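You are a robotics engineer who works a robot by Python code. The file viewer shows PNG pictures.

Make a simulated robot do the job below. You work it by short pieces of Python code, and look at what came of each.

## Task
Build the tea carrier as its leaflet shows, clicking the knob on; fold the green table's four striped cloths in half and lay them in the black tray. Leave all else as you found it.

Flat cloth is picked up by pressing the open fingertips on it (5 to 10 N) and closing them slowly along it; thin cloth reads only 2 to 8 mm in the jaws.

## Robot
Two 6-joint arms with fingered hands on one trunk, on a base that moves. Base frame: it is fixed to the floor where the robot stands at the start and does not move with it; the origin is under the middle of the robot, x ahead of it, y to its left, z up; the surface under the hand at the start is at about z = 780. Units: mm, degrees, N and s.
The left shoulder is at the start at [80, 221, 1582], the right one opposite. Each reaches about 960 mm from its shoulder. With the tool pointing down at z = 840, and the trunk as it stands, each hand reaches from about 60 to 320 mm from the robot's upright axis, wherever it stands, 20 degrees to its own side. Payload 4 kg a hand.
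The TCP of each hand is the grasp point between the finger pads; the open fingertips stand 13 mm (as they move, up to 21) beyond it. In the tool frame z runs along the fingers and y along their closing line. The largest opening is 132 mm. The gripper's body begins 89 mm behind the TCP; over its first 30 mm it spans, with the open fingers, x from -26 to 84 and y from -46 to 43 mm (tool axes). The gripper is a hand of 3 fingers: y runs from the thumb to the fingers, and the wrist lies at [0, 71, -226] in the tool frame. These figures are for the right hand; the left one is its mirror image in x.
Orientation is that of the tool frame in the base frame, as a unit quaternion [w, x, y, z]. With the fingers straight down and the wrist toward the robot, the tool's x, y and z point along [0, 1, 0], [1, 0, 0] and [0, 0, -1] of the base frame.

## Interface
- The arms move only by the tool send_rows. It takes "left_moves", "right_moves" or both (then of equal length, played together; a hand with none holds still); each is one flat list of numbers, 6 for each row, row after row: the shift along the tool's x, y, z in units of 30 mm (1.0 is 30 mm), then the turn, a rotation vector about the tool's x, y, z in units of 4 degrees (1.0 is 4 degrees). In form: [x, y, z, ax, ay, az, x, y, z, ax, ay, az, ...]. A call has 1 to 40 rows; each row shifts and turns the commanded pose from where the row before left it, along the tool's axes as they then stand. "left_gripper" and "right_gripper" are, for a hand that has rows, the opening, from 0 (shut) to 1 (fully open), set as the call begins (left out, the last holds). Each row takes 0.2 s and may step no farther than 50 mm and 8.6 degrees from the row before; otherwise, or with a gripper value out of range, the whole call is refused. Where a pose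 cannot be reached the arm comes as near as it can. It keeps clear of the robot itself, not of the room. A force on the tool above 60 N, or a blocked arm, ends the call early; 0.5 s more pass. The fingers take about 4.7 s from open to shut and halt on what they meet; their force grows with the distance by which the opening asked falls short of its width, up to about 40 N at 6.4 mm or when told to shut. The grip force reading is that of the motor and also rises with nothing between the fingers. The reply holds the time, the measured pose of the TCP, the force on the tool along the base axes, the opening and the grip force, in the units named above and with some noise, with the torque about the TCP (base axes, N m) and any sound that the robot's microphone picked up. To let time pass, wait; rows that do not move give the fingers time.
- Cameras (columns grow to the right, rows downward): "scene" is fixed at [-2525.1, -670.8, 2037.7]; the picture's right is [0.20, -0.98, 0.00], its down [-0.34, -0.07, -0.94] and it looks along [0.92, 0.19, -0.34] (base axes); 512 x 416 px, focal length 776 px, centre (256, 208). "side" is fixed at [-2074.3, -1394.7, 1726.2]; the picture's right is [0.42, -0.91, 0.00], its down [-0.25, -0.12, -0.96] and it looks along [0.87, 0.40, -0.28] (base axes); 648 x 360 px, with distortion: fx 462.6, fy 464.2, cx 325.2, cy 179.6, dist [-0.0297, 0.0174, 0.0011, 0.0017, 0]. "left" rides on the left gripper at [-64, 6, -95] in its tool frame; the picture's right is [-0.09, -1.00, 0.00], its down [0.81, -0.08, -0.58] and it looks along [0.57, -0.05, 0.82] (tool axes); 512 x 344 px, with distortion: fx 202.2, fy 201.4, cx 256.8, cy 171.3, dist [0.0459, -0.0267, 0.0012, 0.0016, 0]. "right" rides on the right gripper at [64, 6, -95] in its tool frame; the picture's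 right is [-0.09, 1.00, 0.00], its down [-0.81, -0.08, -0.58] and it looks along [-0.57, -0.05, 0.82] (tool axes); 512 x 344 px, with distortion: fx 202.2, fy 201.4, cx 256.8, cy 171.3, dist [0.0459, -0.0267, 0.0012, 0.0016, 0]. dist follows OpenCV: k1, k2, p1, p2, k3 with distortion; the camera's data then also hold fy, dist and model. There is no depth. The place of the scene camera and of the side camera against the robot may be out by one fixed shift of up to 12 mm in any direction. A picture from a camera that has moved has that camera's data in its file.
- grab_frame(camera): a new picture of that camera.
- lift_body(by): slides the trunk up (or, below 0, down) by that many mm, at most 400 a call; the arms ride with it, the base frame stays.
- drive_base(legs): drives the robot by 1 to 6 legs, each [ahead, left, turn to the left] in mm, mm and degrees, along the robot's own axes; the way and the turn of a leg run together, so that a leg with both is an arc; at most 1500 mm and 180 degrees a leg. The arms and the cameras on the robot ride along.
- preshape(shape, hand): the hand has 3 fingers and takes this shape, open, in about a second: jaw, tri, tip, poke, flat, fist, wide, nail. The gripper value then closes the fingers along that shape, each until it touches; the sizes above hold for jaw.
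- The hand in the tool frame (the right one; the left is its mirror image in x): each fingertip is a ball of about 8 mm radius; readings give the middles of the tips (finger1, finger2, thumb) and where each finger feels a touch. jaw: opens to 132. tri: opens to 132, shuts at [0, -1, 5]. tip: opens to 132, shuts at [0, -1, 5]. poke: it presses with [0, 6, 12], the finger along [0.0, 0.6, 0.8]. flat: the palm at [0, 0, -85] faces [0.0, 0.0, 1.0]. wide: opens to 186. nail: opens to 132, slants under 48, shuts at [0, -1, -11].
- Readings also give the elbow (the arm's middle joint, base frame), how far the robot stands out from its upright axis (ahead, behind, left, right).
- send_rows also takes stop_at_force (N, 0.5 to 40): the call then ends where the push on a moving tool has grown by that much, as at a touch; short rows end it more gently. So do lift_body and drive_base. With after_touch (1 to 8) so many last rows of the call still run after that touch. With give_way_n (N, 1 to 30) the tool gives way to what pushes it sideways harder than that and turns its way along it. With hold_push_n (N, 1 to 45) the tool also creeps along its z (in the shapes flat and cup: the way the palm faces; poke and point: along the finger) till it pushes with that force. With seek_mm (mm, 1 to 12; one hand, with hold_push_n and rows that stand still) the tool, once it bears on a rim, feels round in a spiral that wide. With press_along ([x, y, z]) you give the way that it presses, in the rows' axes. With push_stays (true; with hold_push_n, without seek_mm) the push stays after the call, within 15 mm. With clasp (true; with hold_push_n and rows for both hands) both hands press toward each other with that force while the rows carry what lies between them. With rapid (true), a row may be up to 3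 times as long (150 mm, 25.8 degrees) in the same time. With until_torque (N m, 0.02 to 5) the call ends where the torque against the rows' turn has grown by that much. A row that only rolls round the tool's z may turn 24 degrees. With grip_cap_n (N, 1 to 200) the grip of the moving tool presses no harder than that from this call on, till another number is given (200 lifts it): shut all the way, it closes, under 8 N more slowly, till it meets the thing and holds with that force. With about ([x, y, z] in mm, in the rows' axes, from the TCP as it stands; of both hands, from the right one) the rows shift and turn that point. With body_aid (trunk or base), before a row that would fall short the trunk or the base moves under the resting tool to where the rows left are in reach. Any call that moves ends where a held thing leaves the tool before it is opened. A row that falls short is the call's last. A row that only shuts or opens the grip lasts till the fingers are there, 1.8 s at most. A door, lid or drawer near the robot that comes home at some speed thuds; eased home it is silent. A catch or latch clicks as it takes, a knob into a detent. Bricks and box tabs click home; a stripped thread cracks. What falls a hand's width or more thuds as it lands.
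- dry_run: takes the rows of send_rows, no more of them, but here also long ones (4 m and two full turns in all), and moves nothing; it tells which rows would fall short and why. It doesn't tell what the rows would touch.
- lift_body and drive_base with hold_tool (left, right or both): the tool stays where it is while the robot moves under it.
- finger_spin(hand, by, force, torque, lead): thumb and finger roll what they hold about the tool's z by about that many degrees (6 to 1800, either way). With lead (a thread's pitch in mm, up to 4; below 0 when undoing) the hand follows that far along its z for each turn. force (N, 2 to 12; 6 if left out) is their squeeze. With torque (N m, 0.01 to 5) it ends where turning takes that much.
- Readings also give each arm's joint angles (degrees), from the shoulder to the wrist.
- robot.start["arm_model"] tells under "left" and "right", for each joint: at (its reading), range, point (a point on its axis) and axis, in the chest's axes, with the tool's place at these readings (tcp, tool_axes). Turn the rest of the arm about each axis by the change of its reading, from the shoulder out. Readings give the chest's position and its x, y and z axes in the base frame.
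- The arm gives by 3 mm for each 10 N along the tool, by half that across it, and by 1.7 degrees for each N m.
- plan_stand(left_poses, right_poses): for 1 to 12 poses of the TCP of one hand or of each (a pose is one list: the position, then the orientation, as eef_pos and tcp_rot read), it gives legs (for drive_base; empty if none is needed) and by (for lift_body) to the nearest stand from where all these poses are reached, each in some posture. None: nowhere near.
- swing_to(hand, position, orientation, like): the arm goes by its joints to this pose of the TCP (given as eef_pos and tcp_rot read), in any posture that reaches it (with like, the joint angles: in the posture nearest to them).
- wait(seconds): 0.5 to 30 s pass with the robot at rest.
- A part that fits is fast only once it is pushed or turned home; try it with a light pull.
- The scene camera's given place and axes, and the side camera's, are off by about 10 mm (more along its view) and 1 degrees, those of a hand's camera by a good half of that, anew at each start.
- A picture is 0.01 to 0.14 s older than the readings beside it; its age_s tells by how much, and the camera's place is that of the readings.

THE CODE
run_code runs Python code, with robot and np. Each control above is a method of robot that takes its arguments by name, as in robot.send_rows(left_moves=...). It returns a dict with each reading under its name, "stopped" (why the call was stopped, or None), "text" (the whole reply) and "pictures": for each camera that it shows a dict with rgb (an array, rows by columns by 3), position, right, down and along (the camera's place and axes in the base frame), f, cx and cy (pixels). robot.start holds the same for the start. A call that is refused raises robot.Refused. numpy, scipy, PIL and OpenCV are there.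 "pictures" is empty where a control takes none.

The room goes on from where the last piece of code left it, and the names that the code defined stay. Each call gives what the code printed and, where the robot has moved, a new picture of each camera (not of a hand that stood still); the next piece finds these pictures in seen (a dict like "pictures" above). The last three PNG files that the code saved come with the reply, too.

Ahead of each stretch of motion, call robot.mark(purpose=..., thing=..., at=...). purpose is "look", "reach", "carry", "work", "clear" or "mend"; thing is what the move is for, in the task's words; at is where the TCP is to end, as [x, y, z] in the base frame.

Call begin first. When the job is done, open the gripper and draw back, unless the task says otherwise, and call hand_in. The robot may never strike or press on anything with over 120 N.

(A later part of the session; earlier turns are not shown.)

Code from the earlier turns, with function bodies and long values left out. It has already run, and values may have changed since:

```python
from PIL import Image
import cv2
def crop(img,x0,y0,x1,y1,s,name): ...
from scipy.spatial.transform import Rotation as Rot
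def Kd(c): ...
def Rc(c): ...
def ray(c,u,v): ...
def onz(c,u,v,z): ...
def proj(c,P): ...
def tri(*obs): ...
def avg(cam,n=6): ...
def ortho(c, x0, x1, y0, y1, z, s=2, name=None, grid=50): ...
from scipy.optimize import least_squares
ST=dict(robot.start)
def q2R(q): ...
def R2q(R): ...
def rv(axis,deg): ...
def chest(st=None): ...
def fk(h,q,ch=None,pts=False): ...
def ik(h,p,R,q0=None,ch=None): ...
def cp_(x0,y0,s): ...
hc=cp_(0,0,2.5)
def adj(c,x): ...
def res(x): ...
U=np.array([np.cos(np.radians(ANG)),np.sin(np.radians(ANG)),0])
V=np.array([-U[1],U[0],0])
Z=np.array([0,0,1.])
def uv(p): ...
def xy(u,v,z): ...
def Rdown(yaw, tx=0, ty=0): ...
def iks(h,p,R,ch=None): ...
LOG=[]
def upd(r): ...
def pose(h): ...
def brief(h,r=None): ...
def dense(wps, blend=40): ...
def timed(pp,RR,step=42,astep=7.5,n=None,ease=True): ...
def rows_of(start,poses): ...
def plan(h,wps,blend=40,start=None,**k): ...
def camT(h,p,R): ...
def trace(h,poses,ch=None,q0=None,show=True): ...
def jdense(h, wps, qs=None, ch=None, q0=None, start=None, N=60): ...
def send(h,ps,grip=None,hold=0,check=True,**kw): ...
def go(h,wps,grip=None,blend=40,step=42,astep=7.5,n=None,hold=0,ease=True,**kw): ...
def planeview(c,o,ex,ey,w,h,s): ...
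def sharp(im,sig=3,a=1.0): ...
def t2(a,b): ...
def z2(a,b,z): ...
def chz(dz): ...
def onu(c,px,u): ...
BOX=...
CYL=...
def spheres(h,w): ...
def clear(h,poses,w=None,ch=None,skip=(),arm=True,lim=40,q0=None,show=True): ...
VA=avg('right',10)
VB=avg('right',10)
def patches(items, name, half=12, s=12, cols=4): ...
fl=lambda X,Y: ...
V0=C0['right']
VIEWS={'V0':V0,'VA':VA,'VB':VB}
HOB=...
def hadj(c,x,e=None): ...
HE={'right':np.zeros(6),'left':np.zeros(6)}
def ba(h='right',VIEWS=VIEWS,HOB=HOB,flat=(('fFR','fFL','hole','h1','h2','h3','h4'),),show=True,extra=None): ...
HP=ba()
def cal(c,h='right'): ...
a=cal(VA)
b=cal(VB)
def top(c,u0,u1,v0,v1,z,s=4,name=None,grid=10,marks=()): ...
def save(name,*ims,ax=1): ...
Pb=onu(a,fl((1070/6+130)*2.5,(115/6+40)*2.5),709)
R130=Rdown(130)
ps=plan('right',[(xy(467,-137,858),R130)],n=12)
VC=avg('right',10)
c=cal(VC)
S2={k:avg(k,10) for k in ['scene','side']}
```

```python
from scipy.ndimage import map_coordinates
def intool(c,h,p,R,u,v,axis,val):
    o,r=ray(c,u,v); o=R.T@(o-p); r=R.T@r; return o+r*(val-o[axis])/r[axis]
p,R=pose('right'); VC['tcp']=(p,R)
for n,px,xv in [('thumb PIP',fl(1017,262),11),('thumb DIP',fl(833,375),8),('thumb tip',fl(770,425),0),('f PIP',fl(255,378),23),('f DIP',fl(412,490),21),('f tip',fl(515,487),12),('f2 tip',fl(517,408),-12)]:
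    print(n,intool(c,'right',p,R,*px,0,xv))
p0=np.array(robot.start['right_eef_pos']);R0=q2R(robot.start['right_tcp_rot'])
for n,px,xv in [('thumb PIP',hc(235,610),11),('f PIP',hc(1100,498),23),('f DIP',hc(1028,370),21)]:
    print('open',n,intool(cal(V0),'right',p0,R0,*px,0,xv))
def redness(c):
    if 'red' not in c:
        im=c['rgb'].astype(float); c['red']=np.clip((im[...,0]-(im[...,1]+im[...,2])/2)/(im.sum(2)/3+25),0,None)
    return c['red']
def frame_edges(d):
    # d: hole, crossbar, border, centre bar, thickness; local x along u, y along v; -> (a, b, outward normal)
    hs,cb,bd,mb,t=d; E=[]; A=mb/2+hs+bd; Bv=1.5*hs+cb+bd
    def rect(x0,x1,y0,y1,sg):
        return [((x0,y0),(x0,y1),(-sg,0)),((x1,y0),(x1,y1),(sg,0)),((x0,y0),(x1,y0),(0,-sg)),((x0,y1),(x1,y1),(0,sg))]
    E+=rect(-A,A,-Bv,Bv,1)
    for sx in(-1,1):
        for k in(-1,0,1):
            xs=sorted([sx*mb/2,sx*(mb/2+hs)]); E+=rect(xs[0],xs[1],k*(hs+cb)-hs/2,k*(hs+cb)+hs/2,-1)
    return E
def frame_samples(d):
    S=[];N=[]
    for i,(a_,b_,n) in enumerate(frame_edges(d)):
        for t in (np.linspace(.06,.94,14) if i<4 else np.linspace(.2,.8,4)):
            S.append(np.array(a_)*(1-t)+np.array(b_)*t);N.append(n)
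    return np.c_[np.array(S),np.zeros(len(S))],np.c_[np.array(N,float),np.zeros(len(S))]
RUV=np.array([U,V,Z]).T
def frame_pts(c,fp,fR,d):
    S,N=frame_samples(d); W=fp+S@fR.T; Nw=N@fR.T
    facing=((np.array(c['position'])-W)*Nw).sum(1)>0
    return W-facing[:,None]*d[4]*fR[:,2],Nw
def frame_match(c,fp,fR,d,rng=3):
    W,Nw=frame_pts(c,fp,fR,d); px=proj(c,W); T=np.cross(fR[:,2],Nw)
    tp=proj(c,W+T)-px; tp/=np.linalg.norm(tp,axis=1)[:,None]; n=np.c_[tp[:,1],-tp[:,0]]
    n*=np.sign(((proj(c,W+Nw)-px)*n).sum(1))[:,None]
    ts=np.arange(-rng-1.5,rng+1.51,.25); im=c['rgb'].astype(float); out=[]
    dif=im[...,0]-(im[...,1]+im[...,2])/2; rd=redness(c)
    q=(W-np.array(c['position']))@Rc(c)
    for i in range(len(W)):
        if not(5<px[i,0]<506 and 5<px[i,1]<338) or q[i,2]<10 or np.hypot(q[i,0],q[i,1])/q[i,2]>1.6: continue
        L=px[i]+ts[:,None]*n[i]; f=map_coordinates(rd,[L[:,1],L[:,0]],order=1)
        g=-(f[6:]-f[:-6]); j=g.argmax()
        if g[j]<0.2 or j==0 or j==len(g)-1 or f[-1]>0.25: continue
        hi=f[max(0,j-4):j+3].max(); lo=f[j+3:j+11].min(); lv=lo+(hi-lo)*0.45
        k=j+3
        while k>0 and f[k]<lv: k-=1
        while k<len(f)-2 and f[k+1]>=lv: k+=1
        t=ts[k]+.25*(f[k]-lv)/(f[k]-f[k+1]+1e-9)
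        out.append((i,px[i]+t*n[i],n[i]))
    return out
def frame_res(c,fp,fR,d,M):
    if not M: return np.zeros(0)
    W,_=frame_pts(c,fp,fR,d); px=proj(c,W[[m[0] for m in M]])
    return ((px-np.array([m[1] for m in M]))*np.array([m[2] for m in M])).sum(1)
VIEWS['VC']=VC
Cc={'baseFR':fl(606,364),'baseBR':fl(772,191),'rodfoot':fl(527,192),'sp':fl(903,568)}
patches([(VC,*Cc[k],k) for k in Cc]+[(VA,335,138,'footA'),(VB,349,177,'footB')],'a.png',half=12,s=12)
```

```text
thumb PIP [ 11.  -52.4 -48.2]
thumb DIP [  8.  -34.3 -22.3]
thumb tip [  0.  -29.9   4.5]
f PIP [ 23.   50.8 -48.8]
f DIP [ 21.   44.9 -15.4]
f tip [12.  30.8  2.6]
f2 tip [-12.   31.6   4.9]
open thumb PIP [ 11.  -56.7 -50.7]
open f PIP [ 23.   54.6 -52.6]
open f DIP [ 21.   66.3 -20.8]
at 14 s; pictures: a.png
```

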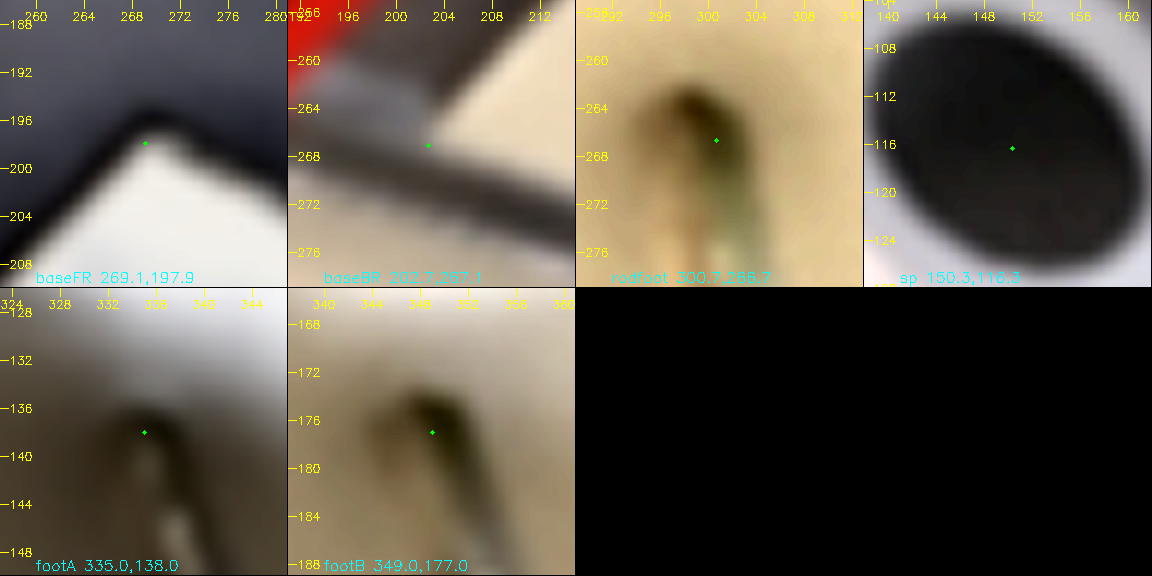

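```python
def spheres(h,w):
    a=w/2+8; S=[]; k=np.interp(w,[0,45,132],[48,52,56]); dd=np.interp(w,[0,45,132],[28,45,66])
    for x in (-12,12): S+=[(x,a,5,8.5,'ftip'),(x,(a+dd)/2,-6,8.5,'f'),(x,dd,-17,10,'f'),(x,(dd+k)/2,-33,10,'f'),(x,k,-49,13,'fPIP'),(x,(k+28)/2,-70,12,'f'),(x,28,-92,13,'f')]
    dt=np.interp(w,[0,45,132],[20,36,68])
    S+=[(0,-a,4,8.5,'ttip'),(0,-(a+dt)/2,-9,8.5,'t'),(0,-dt,-22,10,'t'),(0,-(dt+k)/2,-35,10,'t'),(0,-k-1,-49,13,'tPIP'),(0,-(k+30)/2,-70,12,'t'),(0,-30,-92,13,'t')]
    S+=[(0,-18,-112,28,'body'),(0,15,-112,28,'body'),(0,-12,-130,30,'body'),(0,15,-135,31,'body'),(0,17,-165,35,'body'),(0,45,-195,38,'wrist'),(0,71,-226,45,'wrist')]
    S+=[(-34,0,-107,15,'tab'),(-34,0,-122,15,'tab'),(68,6,-113,19,'cam'),(42,6,-125,16,'cam')]
    P=np.array([s[:3] for s in S],float)
    if h=='left': P[:,0]*=-1
    return P,np.array([s[3] for s in S],float),[s[4] for s in S]
HOB['baseFR']['VC']=(269.6,196.6)
for k in ['fFR','fFL','h1','h2','h3','h4','hole']: HOB.pop(k,None)
FX=np.array([603.8,-208.2,798.9,0,0,0,56,16,8,32,4.])
def fpose(x): return xy(*x[:3]),RUV@Rot.from_rotvec(np.radians(x[3:6])).as_matrix()
EV={}
def ba2(fviews,iters=2,extra=None,show=True):
    global FX
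    vn=list(VIEWS); pn=list(HOB)
    for it in range(iters):
        P0=np.array([tri(*[(hadj(VIEWS[v],HE['right']),*px) for v,px in HOB[n].items()])[0] for n in pn])
        M={v:frame_match(hadj(VIEWS[v],HE['right'],EV.get(v)),*fpose(FX),FX[6:]) for v in fviews}
        o=17+6*len(vn)
        def res(x):
            E=x[17:o].reshape(-1,6); P=dict(zip(pn,x[o:].reshape(-1,3))); r=[]; F=x[6:17]
            for i,v in enumerate(vn):
                c=hadj(VIEWS[v],x[:6],E[i]); ns=[n for n in pn if v in HOB[n]]
                if ns: r+=list(((proj(c,[P[n] for n in ns])-np.array([HOB[n][v] for n in ns]))/0.6).ravel())
                if v in M: r+=list(frame_res(c,*fpose(F),F[6:],M[v])/0.6)
            r+=list(x[:3]/0.5)+list(x[3:6]/3.5)+list((E/np.array([.08,.08,.08,.5,.5,.5])).ravel())+list(F[3:5]/0.1)+[(F[10]-4)/2]
            if extra: r+=extra(x[:6],P)
            return np.array(r)
        s=least_squares(res,np.r_[HE['right'],FX,np.concatenate([EV.get(v,np.zeros(6)) for v in vn]),P0.ravel()],loss='soft_l1')
        HE['right']=s.x[:6]; FX=s.x[6:17]
        for i,v in enumerate(vn): EV[v]=s.x[17+6*i:23+6*i]
    sd=np.sqrt(np.diag(np.linalg.inv(s.jac.T@s.jac))); P=dict(zip(pn,s.x[o:].reshape(-1,3)))
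    if show:
        print('cost',round(s.cost,1),{v:len(M[v]) for v in M},'HE',np.round(s.x[:6],2).tolist(),'sd',np.round(sd[:6],2).tolist()); print('frame',FX,sd[6:17])
        for i,n in enumerate(pn): print(n,uv(P[n]),sd[o+3*i:][:3])
    return P
TIPS=[(VC,VC['tcp'],[0.2,-31.1,4.0],fl(771,425)),(VC,VC['tcp'],[12.3,30.9,4.3],fl(513,487)),(VC,VC['tcp'],[-11.8,30.8,4.4],fl(517,408))]
def ex(x,P):
    r=[]
    for c,(p,R),t,px in TIPS: r+=list((proj(hadj(c,x),p+R@np.array(t))[0]-px)/2.0)
    return r
HP=ba2(['V0','VA','VB','VC'],extra=ex)
c=hadj(VC,HE['right'],EV['VC'])
zs=HP['sp'][2]; SP=onz(c,150.0,116.3,zs); print('spacer',uv(SP))
for v,px in [('VC',(298.8,266)),('VA',(334.2,138.6)),('VB',(347.5,177))]: print('foot',uv(onz(hadj(VIEWS[v],HE['right'],EV[v]),*px,HP['baseFR'][2])))
im=cv2.resize(VC['rgb'],None,fx=2.5,fy=2.5,interpolation=cv2.INTER_CUBIC)
for m in frame_match(c,*fpose(FX),FX[6:]): cv2.circle(im,tuple(np.round((m[1]+.5)*2.5-.5).astype(int).tolist()),2,(0,255,0),-1)
for t in ST['right_fingertips']:
    P=VC['tcp'][0]+VC['tcp'][1]@np.array(t); q=proj(cal(VC),P)[0]; cv2.circle(im,tuple(np.round((q+.5)*2.5-.5).astype(int).tolist()),int(8*202*2.5/np.linalg.norm(P-c['position'])),(0,255,0),1)
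Image.fromarray(im).save('a.png')
top(c,465,510,-228,-183,zs,12,grid=5,name='b.png',marks=[(*uv(SP)[:2],11.5),(*uv(SP)[:2],7.3)]);
```

```text
cost 56.0 {'V0': 53, 'VA': 151, 'VB': 142, 'VC': 100} HE [-0.39, -0.24, 0.64, 1.8, -3.67, -3.4] sd [0.13, 0.23, 0.23, 0.67, 0.8, 1.12]
frame [ 603.8 -209.5  799.8    0.     0.    -0.3   55.5   16.5    7.9   32.7    4.4] [0.9 0.8 1.5 0.1 0.1 0.3 0.3 0.2 0.2 0.3 0.3]
sp [ 468.3 -137.7  816.7] [2.1 1.4 3.8]
baseFR [525.  -77.1 786.6] [3.5 2.1 4.4]
rodtop [608.7  33.  919. ] [5.1 4.1 2.1]
shBR [ 694.8 -434.   780.2] [1.9 2.3 2.5]
spacer [ 489.  -206.2  816.7]
foot [612.9  40.9 786.6]
foot [611.6  38.  786.6]
foot [615.   41.9 786.6]
at 14 s; pictures: a.png, b.png
```

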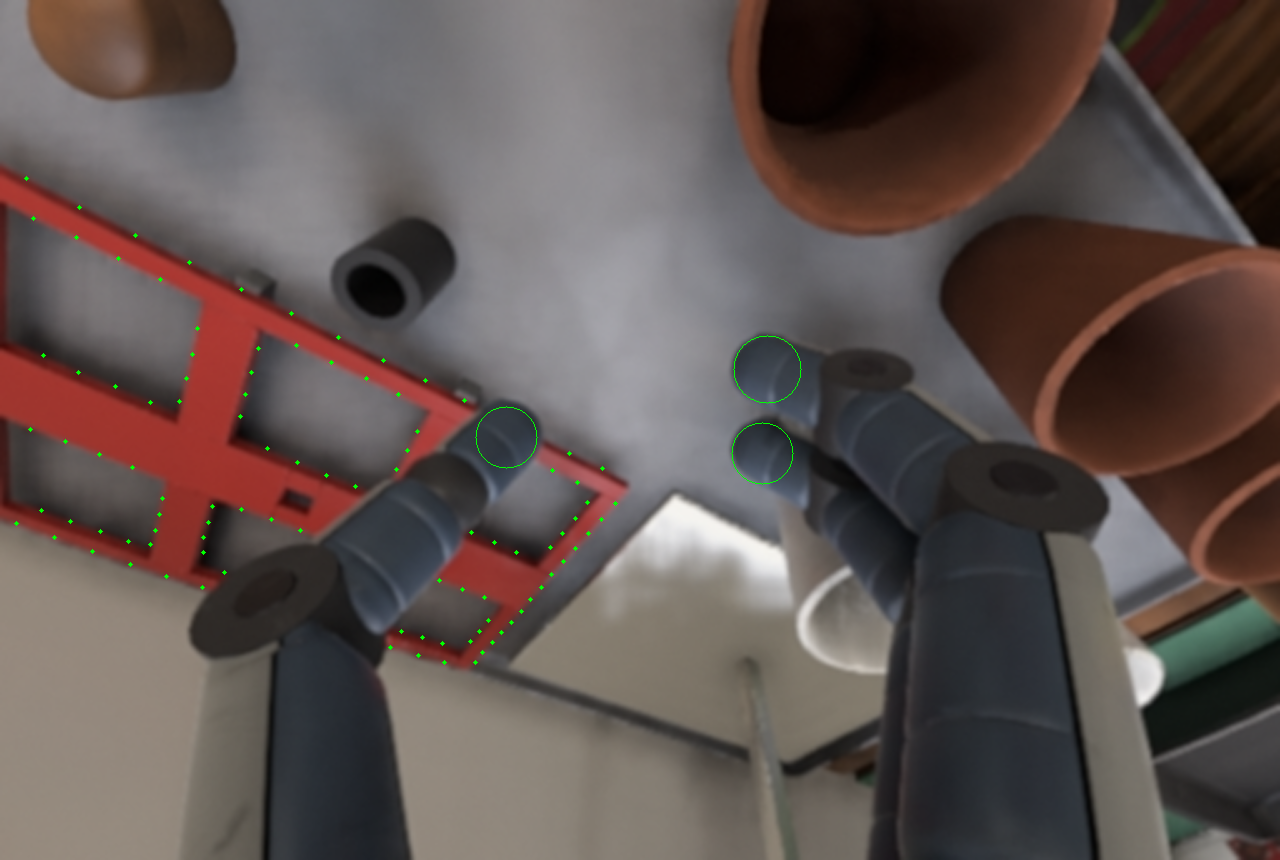

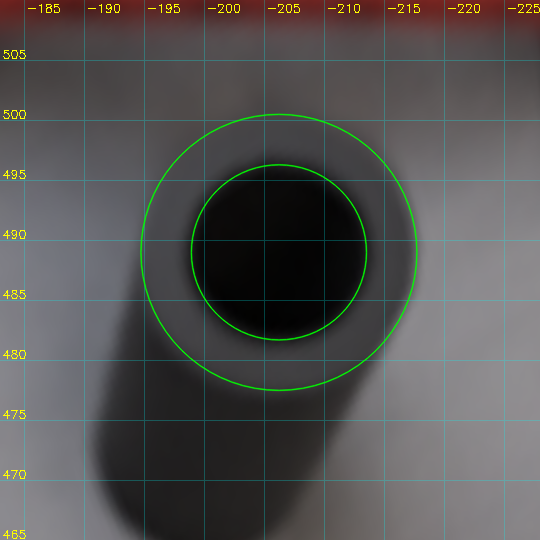

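```python
def tcp_for(G,R,g): return np.array(G,float)-R@np.array(g,float)
def snap(h='right',n=8):
    c=avg(h,n); c['tcp']=pose(h); c['tips']=ST[h+'_fingertips']; return c
def show(c,name='a.png',marks=(),s=2.5,h='right'):
    im=cv2.resize(c['rgb'],None,fx=s,fy=s,interpolation=cv2.INTER_CUBIC); cc=cal(c,h)
    for m in marks:
        m=np.atleast_2d(m); q=np.round(((proj(cc,m)+.5)*s-.5)*16).astype(np.int32)
        if len(q)==1: cv2.circle(im,tuple(q[0].tolist()),40,(0,255,0),-1,cv2.LINE_AA,4)
        else: cv2.polylines(im,[q],False,(0,255,0),1,cv2.LINE_AA,4)
    Image.fromarray(np.ascontiguousarray(im[::-1,::-1])).save(name)
def circ(P,r,ax=Z):
    ax=np.array(ax,float); e1=np.cross(ax,[1,0,0.1]); e1/=np.linalg.norm(e1); e2=np.cross(ax,e1); t=np.linspace(0,2*np.pi,40)[:,None]
    return np.array(P)+r*(np.cos(t)*e1+np.sin(t)*e2)
RS=Rdown(105,0,-12); gS=np.array([0,2,4.4])
clear('right',[(tcp_for(xy(608,35,z),RS,gS),RS) for z in range(960,825,-10)],w=20,skip=('rod',))
G=SP-9*Z; pg=tcp_for(G,RS,gS)
ps=plan('right',[(pg+38*Z,RS),(pg,RS)],blend=25,step=28); clear('right',ps)
robot.mark(purpose='reach',thing='the black spacer of the tea carrier',at=pg.tolist())
send('right',ps)
VD=snap(); show(VD,marks=[circ(SP,11.5),circ(SP,7.3)])
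```

```text
n 14 ikerr 0.0 {'sill': (21, 'tab', 8), 'shelf': (38, 'ftip', 13)} ('qmin', array([ -20.,   19.,   58.,  -42., -103.,  -76.]), 'qmax', array([-20.,  21.,  83., -41., -85., -61.]))
n 7 ikerr 0.0 {'w2': (22, 'f', 0), 'c3': (18, 'f', 0), 'knob': (24, 't', 6), 'shelf': (16, 'ftip', 6), 'w3': (28, 'cam', 6)} ('qmin', array([  -5.,  -12.,   94.,  -41.,  -78., -104.]), 'qmax', array([  7., -11., 102., -38., -70., -83.]))
right t 15.4 uvz [ 488.6 -209.4  812.2] xyz [ 420.6 -325.1  812.2] F [0.3, 0.7, 1.1] M [-0.08, 0.11, -0.01] w 44.9 gf 0.0 q [6.7, -11.9, 0.0, 94.3, -41.0, -70.2, -83.0] stop None
at 15 s; pictures: scene, right, side, a.png
```

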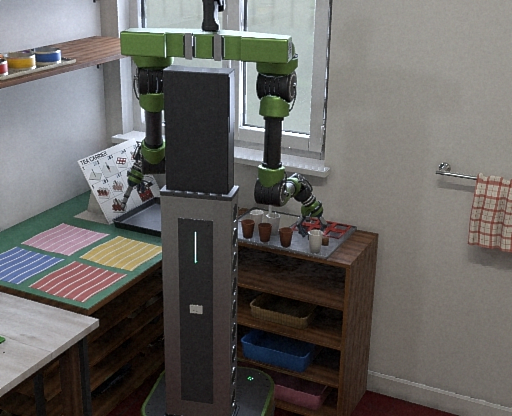

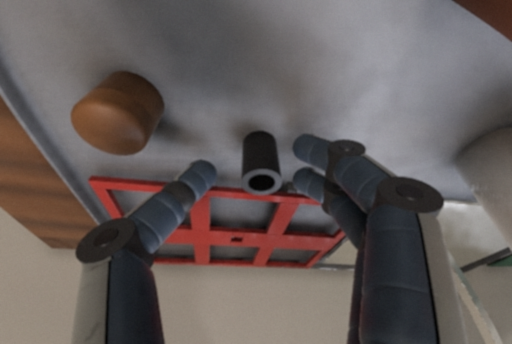

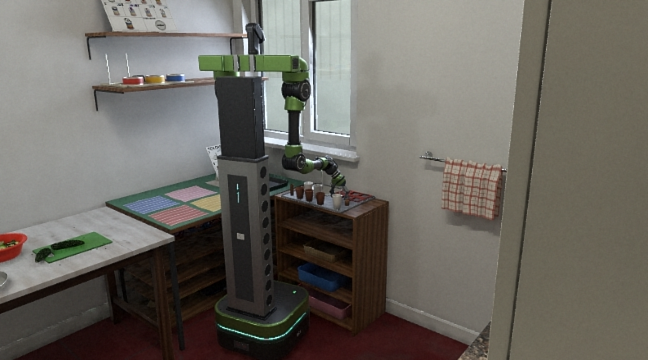

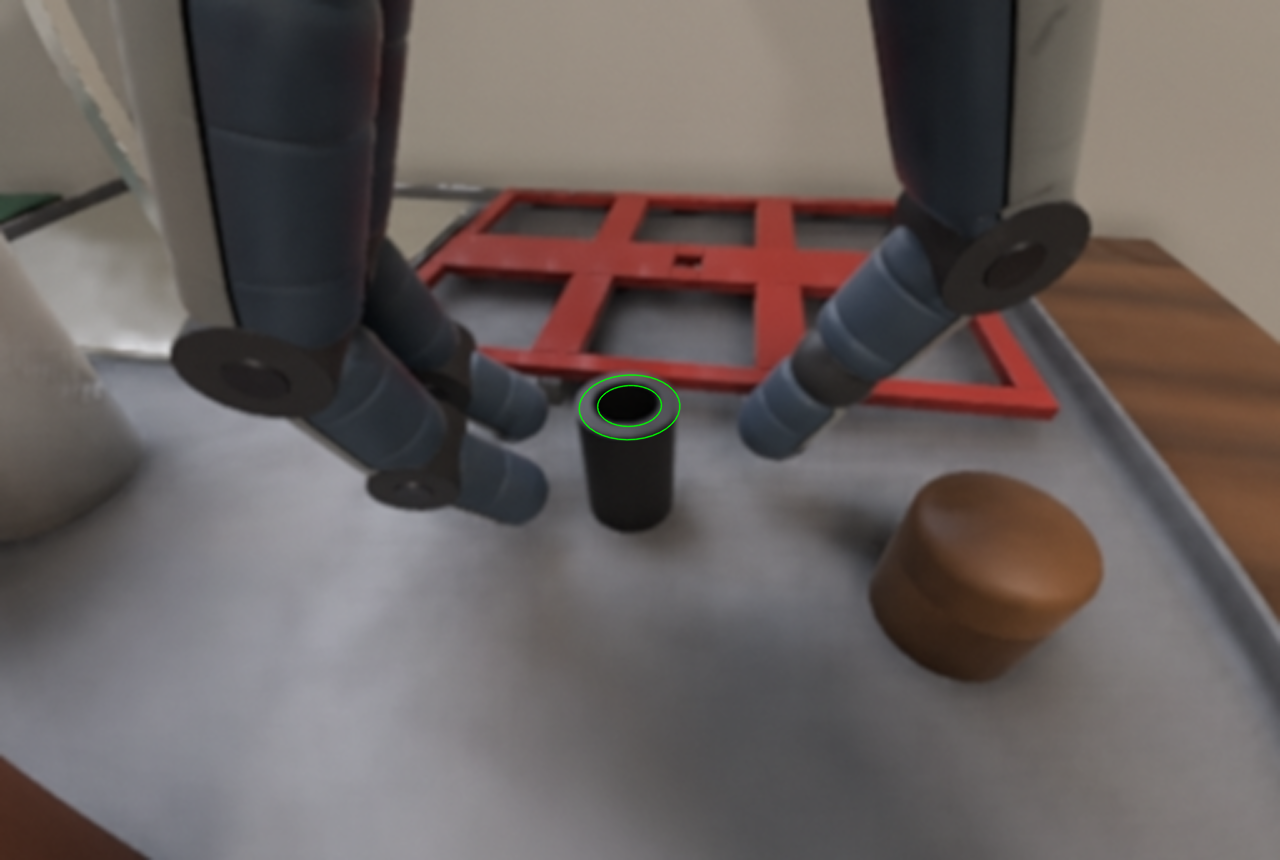

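```python
def grip(h,g,n=1,**kw):
    r=upd(robot.send_rows(**{h+'_moves':[0.]*6*n,h+'_gripper':float(g)},**kw)); brief(h); print('   tips',ST[h+'_fingertips']); return r
r=grip('right',0,2,grip_cap_n=12)
print(r['text'])
VE=snap(); show(VE,marks=[circ(SP,11.5),circ(SP,7.3)])
```

```text
right t 17.4 uvz [ 488.8 -209.3  812.2] xyz [ 420.8 -325.   812.2] F [0.4, 1.1, 1.1] M [-0.14, 0.13, -0.03] w 13.9 gf 11.9 q [6.7, -11.9, 0.0, 94.3, -41.0, -70.2, -83.0] stop None
    ['right_touch: [[6.9, 10.2, 6.1], [-9.1, 10.1, 4.4], [0.3, -8.7, 4.0]]']
   tips [[11.8, 14.3, 4.9], [-11.8, 14.9, 5.1], [0.6, -14.9, 4.0]]
time: 17.4
left_eef_pos: [509.1, 481.8, 864.2]
left_tcp_rot: [-0.026, 0.754, 0.629, 0.187]
left_contact_force: [0.4, 0.4, 0.8]
left_mean force: [0.5, 0.34, 0.79]
left_moment: [-0.11, 0.07, 0.04]
left_grip_width: 131.9
left_gripper_force: 0.0
left_shape: jaw
left_fingertips: [[-11.4, 74.5, 5.1], [11.5, 74.2, 4.4], [0.4, -74.6, 3.9]]
left_joint angles: [22.7, 15.3, 0.0, 72.5, -29.6, -103.0, -29.4]
left_elbow: [205.0, 273.0, 1140.0]
right_eef_pos: [420.8, -325.0, 812.2]
right_tcp_rot: [0.103, -0.007, 0.995, 0.001]
right_contact_force: [0.4, 1.1, 1.1]
right_mean force: [0.36, 0.91, 1.18]
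right_moment: [-0.14, 0.13, -0.03]
right_grip_width: 13.9
right_gripper_force: 11.9
right_shape: jaw
right_fingertips: [[11.8, 14.3, 4.9], [-11.8, 14.9, 5.1], [0.6, -14.9, 4.0]]
right_touch: [[6.9, 10.2, 6.1], [-9.1, 10.1, 4.4], [0.3, -8.7, 4.0]]
right_joint angles: [6.7, -11.9, 0.0, 94.3, -41.0, -70.2, -83.0]
right_elbow: [40.0, -216.0, 1117.0]
right joints allow a turn about the tool's z of: [280.0, -60.0]
trunk travel left (down, up): [-744.0, 96.0]
robot x, y, heading: [2.3, -1.3, 0.0]
stands out: [600.0, 290.0, 510.0, 380.0]
chest position: [2.7, 0.6, 1491.4]
chest axes: [[1.0, 0.0, -0.0018], [0.0, 1.0, -0.0004], [0.0018, 0.0004, 1.0]]
at 17 s; pictures: scene, right, side, a.png
```

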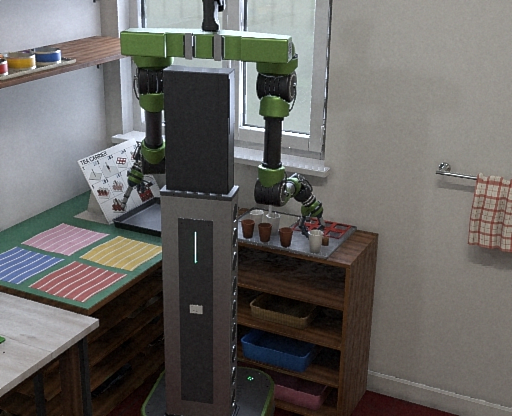

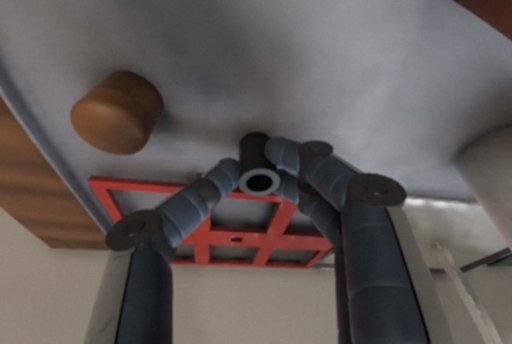

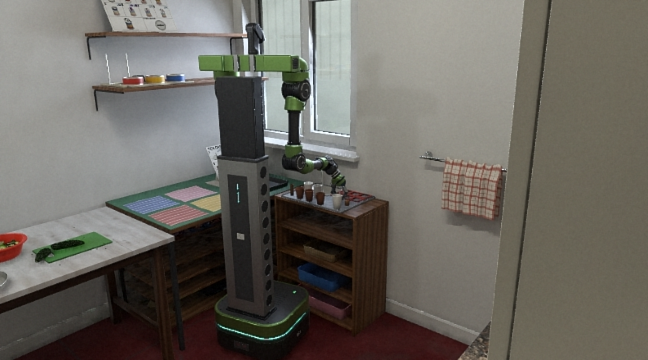

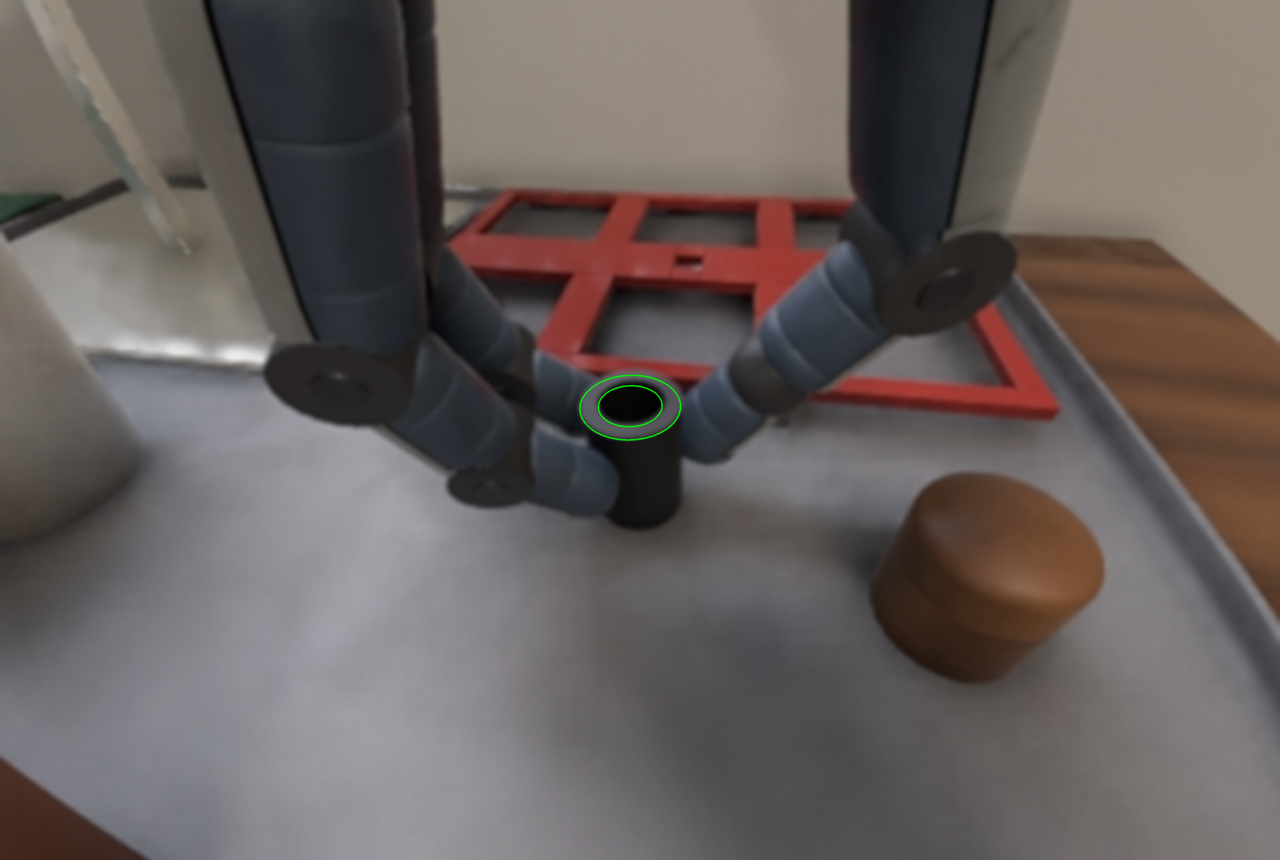

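```python
p,R=pose('right')
P1=tcp_for(xy(585,-25,968),RS,gS)
ps=plan('right',[(p+95*Z,RS),(P1,RS)],blend=70); clear('right',ps)
robot.mark(purpose='carry',thing='the black spacer, onto the rod',at=tcp_for(xy(608,35,835),RS,gS).tolist())
send('right',ps)
VF=snap(n=12); show(VF,marks=[xy(608,35,919),xy(608,35,787)])
```

```text
n 9 ikerr 0.0 {'shelf': (36, 'ftip', 0), 'c3': (39, 'fPIP', 0), 'knob': (40, 't', 0)} ('qmin', array([ -15.,  -12.,   96.,  -43., -103.,  -90.]), 'qmax', array([  7.,  11., 109., -39., -72., -82.]))
right t 19.9 uvz [584.8 -26.6 973.1] xyz [ 559.5 -172.2  973.1] F [0.5, 1.1, 0.4] M [-0.14, 0.12, -0.06] w 13.9 gf 12.6 q [-15.5, 10.6, 0.0, 96.5, -43.2, -103.3, -82.1] stop None
    ['right_touch: [[7.7, 9.5, 5.5], [-9.9, 10.0, 4.9], [0.5, -8.9, 4.2]]']
at 20 s; pictures: scene, right, side, a.png
```

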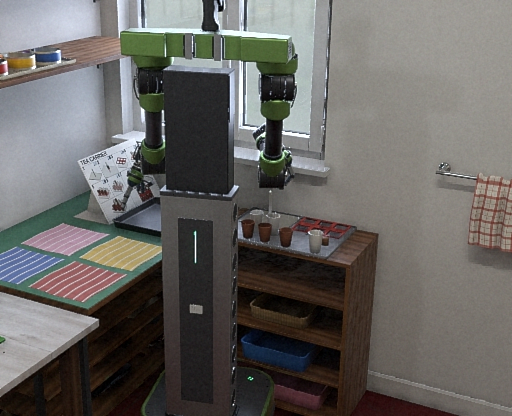

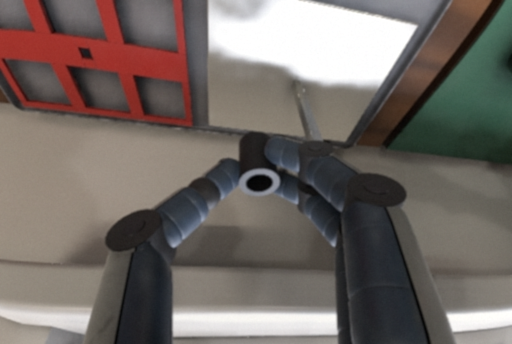

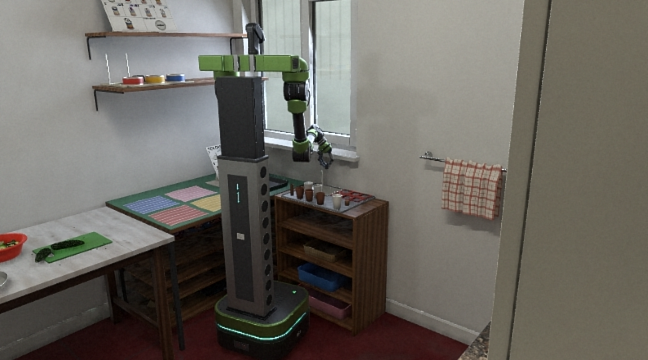

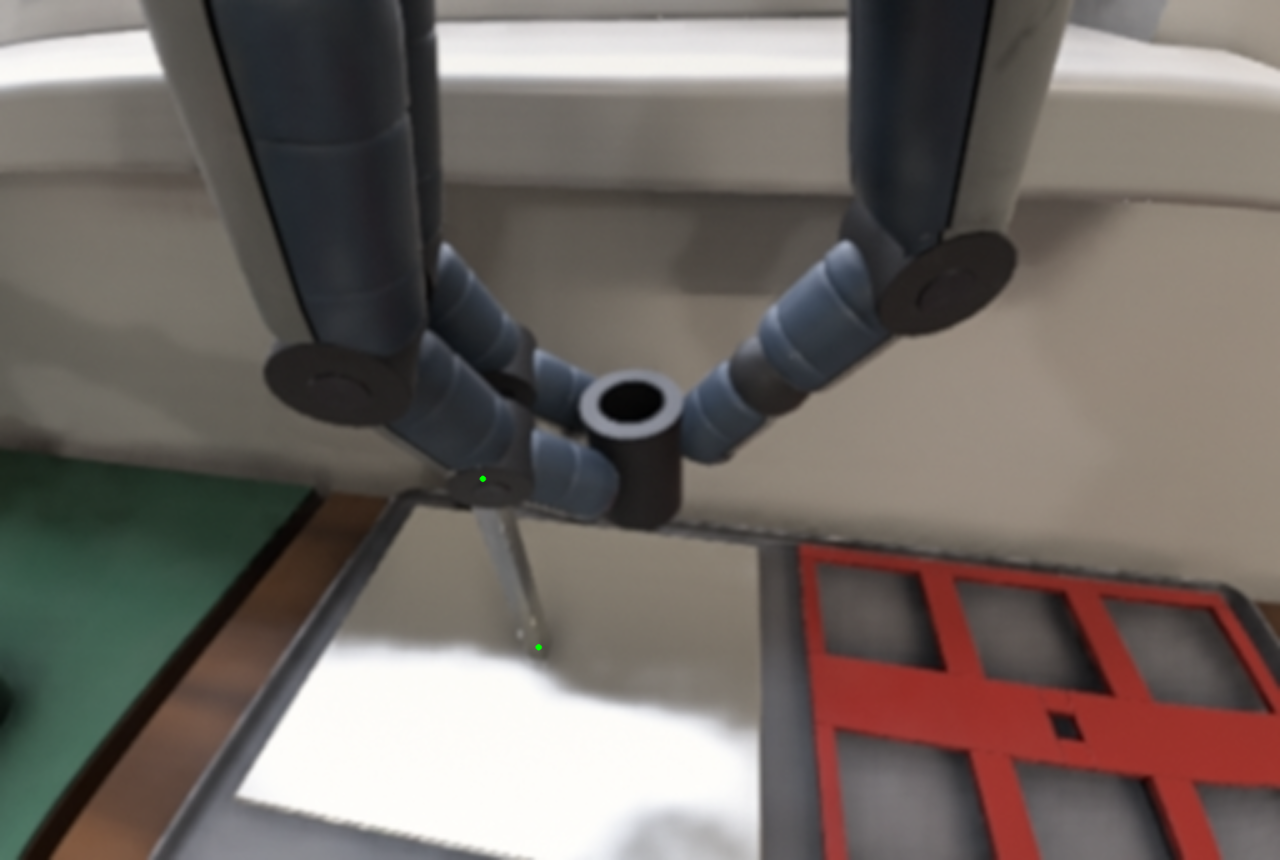

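```python
VIEWS['VF']=VF; VIEWS['VE']=VE
patches([(VF,*fl(236,797),'FL'),(VF,*fl(758,546),'BR'),(VF,*fl(415,505),'BL'),(VE,*fl(183,247),'footE')],'a.png',half=12,s=12)
patches([(VF,305,112,'rod'),(VF,257,163,'spacer')],'b.png',half=40,s=8,cols=2)
patches([(VE,460,290,'rodE'),(VC,305,300,'rodC')],'c.png',half=50,s=6,cols=2)
```

```text
at 20 s; pictures: a.png, b.png, c.png
```

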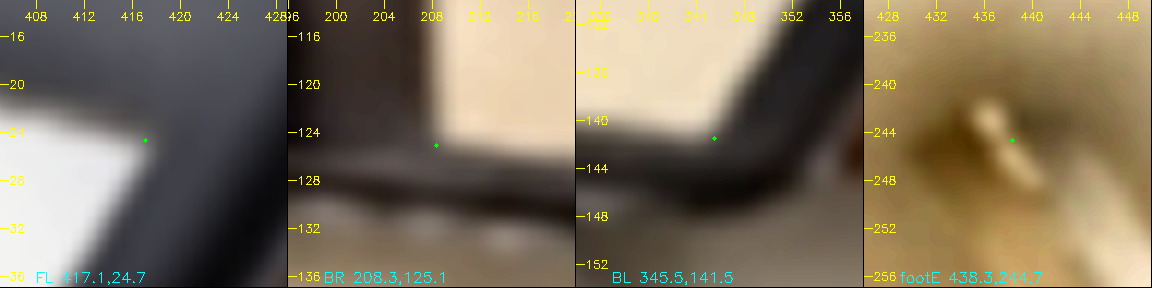

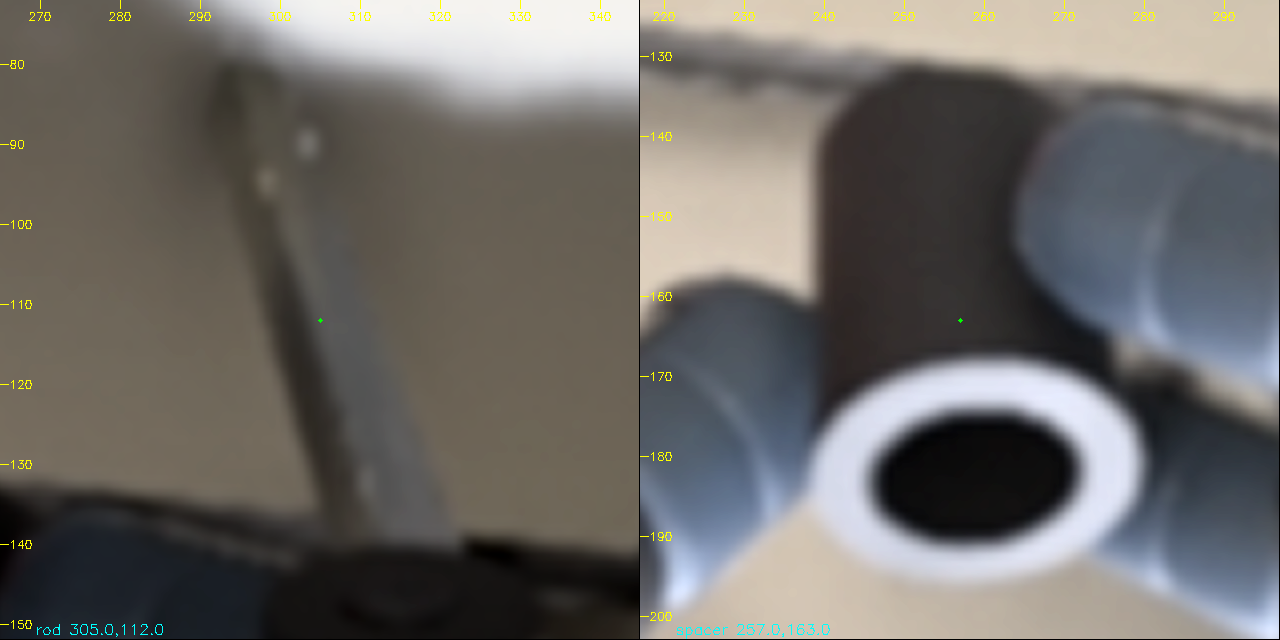

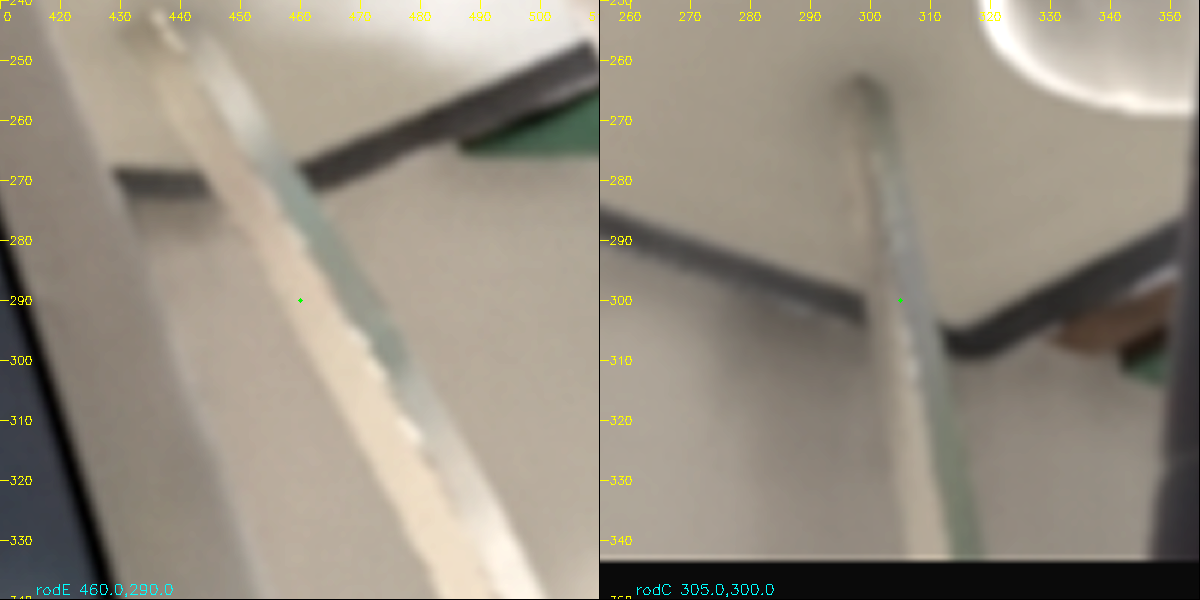

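```python
HOB['baseBR']={'VA':(265.8,152.5),'VB':(268.8,189.3),'VC':(202.3,266.8),'VF':(208.2,125.4)}
HOB['sp2']={'VC':(150.0,116.3)}; HOB.pop('sp2')
HP=ba2(['V0','VA','VB','VC','VF','VE'],extra=ex)
def cv(v): return hadj(VIEWS[v],HE['right'],EV.get(v))
zb=(HP['baseFR'][2]+HP['baseBR'][2])/2
for px in [(417.9,24.3),(208.2,125.4),(345.2,142.0)]: print('corner',uv(onz(cv('VF'),*px,zb)))
RE={'VF':{'L':[(305.3,136),(299,112),(294.5,97)],'R':[(322.6,139.5),(312,112)],'M':[(310.6,133),(304,112),(298.3,95)]},
'VE':{'L':[(445,271.5),(462.5,305),(482.3,338)],'R':[(463,270),(476.5,296),(499.5,338)],'M':[(470,296.5),(479.5,312.5),(459.5,279)]},
'VC':{'L':[(299.3,301),(304.5,340)],'R':[(312,305),(318.8,340)],'M':[(306.8,311),(312,340)]},
'VB':{'L':[(353,203.5),(369.5,252)],'R':[(363.5,204.5)]},'VA':{'L':[(340.5,170)],'R':[(350,171.5),(358.5,191)]}}
def rodfit(RE):
    def res(x):
        r=[]
        for v in RE:
            c=cv(v)
            for k,pts in RE[v].items():
                du,dv={'L':(1,-1),'R':(-1,1),'M':(-1,-1),'K':(1,1)}[k]; P=xy(x[0]+du*x[2]/2,x[1]+dv*x[2]/2,0)
                for px in pts:
                    o,d=ray(c,*px); n=np.cross(d,Z); n/=np.linalg.norm(n); r.append((P-o)@n/np.linalg.norm((P-o)[:2])*150)
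        return np.array(r)
    s=least_squares(res,[608,35,10],loss='soft_l1',f_scale=.5); print('rod',s.x,'res',s.fun,'sd',np.sqrt(np.diag(np.linalg.inv(s.jac.T@s.jac)))*.5); return s.x
ROD=rodfit(RE)
def cylfit(c,h,tops,bots,sides,r,L,x0,rin=None,ins=(),prior=None):
    # pose of a held cylinder: top centre (3) and two tilts, in the base frame
    cc=cal(c,h)
    def ax(x): a=Z+x[3]*U*.01745+x[4]*V*.01745; return a/np.linalg.norm(a)
    def res(x):
        T=x[:3]; a=ax(x); out=[]
        for pts,C,rr in ((tops,T,r),(ins,T,rin),(bots,T-a*L,r)):
            for px in pts:
                o,d=ray(cc,*px); P=o+d*((C-o)@a)/(d@a); out.append((np.linalg.norm(P-C)-rr)/.3)
        for px in sides:
            o,d=ray(cc,*px); n=np.cross(d,a); n/=np.linalg.norm(n); out.append((abs((T-o)@n)-r)/.3)
        out+=[x[3]/4,x[4]/4]
        if prior: out+=prior(T,a)
        return np.array(out)
    s=least_squares(res,np.r_[x0,0,0]); a=ax(s.x); print('cyl top',uv(s.x[:3]),'tilt',s.x[3:],'bottom',uv(s.x[:3]-a*L),'res',s.fun); return s.x[:3],a
p,R=VF['tcp']; pE,RE_=VE['tcp']; T0=p+R@RE_.T@(SP-pE)
tops=[(238,184),(280.4,180.5),(260,167.5),(257,195.8),(244,173),(275,171.5),(274,191.5),(243,192)]
ins=[(245.8,183),(272.5,181.5),(259.5,173.8),(258,191.4)]
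bots=[(254,131),(246,133),(241,138),(263,132.3)]; sides=[(238.7,146),(238.6,158),(238.5,172),(276.5,168)]
Ts,As=cylfit(VF,'right',tops,bots,sides,11.5,33,T0,7.4,ins,prior=lambda T,a:[(T[2]-T0[2])/1.5])
print('expected top',uv(T0),'in tool',R.T@(Ts-p),R.T@(Ts-9*As-p))
a_=cv('VF')
for px in [fl(640,192),fl(1100,200),fl(100,175)]: print('sill bottom edge',uv(onz(a_,*px,1000)),uv(onz(a_,*px,1003)))
```

```text
cost 112.5 {'V0': 53, 'VA': 151, 'VB': 142, 'VC': 100, 'VF': 99, 'VE': 85} HE [-0.43, -0.17, 0.62, 1.68, -3.75, -3.59] sd [0.12, 0.16, 0.15, 0.55, 0.74, 1.04]
frame [ 604.  -209.2  799.8    0.     0.1   -0.3   55.7   16.5    7.9   32.6    4.5] [0.7 0.6 1.3 0.1 0.1 0.2 0.2 0.2 0.1 0.2 0.2]
sp [ 468.2 -137.4  816.6] [2.  1.3 3.8]
baseFR [524.9 -76.7 786.5] [3.4 2.  4.4]
rodtop [608.6  33.7 919.2] [4.9 4.  2.1]
shBR [ 695.3 -434.   780.1] [1.6 2.  2.3]
baseBR [685.8 -79.6 791.5] [1.8 1.1 1.9]
corner [524.6 144.2 789. ]
corner [687.5 -79.8 789. ]
corner [688.7 145.1 789. ]
rod [607.   34.6   9.7] res [-0.3  0.5  0.4 -0.1 -0.3 -0.1  0.1 -0.1 -0.3 -0.9 -0.   0.8 -0.1 -0.   0.1  0.3  0.1 -0.  -0.7  0.4  0.1 -0.  -0.2  0.4  0.2  0.4 -0.5 -0.5  0.2] sd [1.  0.8 0.3]
cyl top [581.9 -24.3 981.7] tilt [-2.7  1.8] bottom [583.4 -25.3 948.8] res [ 0.3  0.6  1.  -0.  -0.1  0.8  1.3  0.8 -0.3 -0.2 -0.7 -0.   0.4  1.5 -0.  -0.6 -0.8 -0.7 -0.6 -2.4 -0.7  0.4  2.7]
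expected top [585.  -23.5 977.6] in tool [ 0.3  3.  -8.9] [ 1.9  2.6 -0.1]
sill bottom edge [ 661.3  -14.6 1000. ] [ 651.8  -16.1 1003. ]
sill bottom edge [ 664.  -143.4 1000. ] [ 654.3 -137.5 1003. ]
sill bottom edge [ 659.9  178.4 1000. ] [ 650.4  165.6 1003. ]
at 20 s; pictures: none, as the robot has not moved
```

```python
Ts,As=cylfit(VF,'right',tops,bots,sides,11.9,33,T0,7.6,ins,prior=lambda T,a:[(T[2]-T0[2])/.5])
p,R=VF['tcp']
hb=R.T@(Ts-33*As-p); ha=R.T@As; print('bottom in tool',hb,'axis',ha*100)
def upright(R,ha,w=1):
    a=R@ha; k=np.cross(a,Z); return Rot.from_rotvec(w*k).as_matrix()@R
RS2=upright(R,ha,0.8)
P2=tcp_for(xy(607,34.3,938),RS2,hb)
ps=plan('right',[(P2,RS2)],step=25); clear('right',ps)
send('right',ps)
VG=snap(n=12); p,R=pose('right'); print('bottom at',uv(p+R@hb))
patches([(VG,257,140,'tip',proj(cal(VG),[xy(607,34.3,919),p+R@hb]))],'a.png',half=60,s=9,cols=1)
```

```text
cyl top [584.7 -23.8 979.4] tilt [-1.7  1.9] bottom [585.6 -24.9 946.4] res [ 0.2  0.5  1.4  1.1 -0.   0.9  2.   1.3 -0.2 -0.1 -0.4  1.   1.2  2.2  0.3 -0.  -1.  -0.9 -0.8 -2.7 -0.4  0.5  3.5]
bottom in tool [ 4.4  1.5 26.3] axis [-19.3   3.8 -98.1]
n 3 ikerr 0.0 {'sill': (30, 'tPIP', 2), 'rod': (31, 'ftip', 2)} ('qmin', array([ -19.,   14.,   84.,  -42., -103.,  -80.]), 'qmax', array([ -17.,   19.,   92.,  -41., -103.,  -77.]))
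right t 21.1 uvz [606.5  32.2 964. ] xyz [ 595.2 -120.7  964. ] F [0.2, 0.7, 0.7] M [-0.08, 0.08, -0.02] w 13.9 gf 12.5 q [-19.3, 18.3, 0.0, 84.9, -41.0, -103.5, -76.5] stop None
    ['right_touch: [[7.5, 10.9, 5.9], [-9.4, 9.9, 4.1], [-0.8, -9.4, 4.3]]']
bottom at [606.7  34.5 937.4]
at 21 s; pictures: scene, right, side, a.png
```

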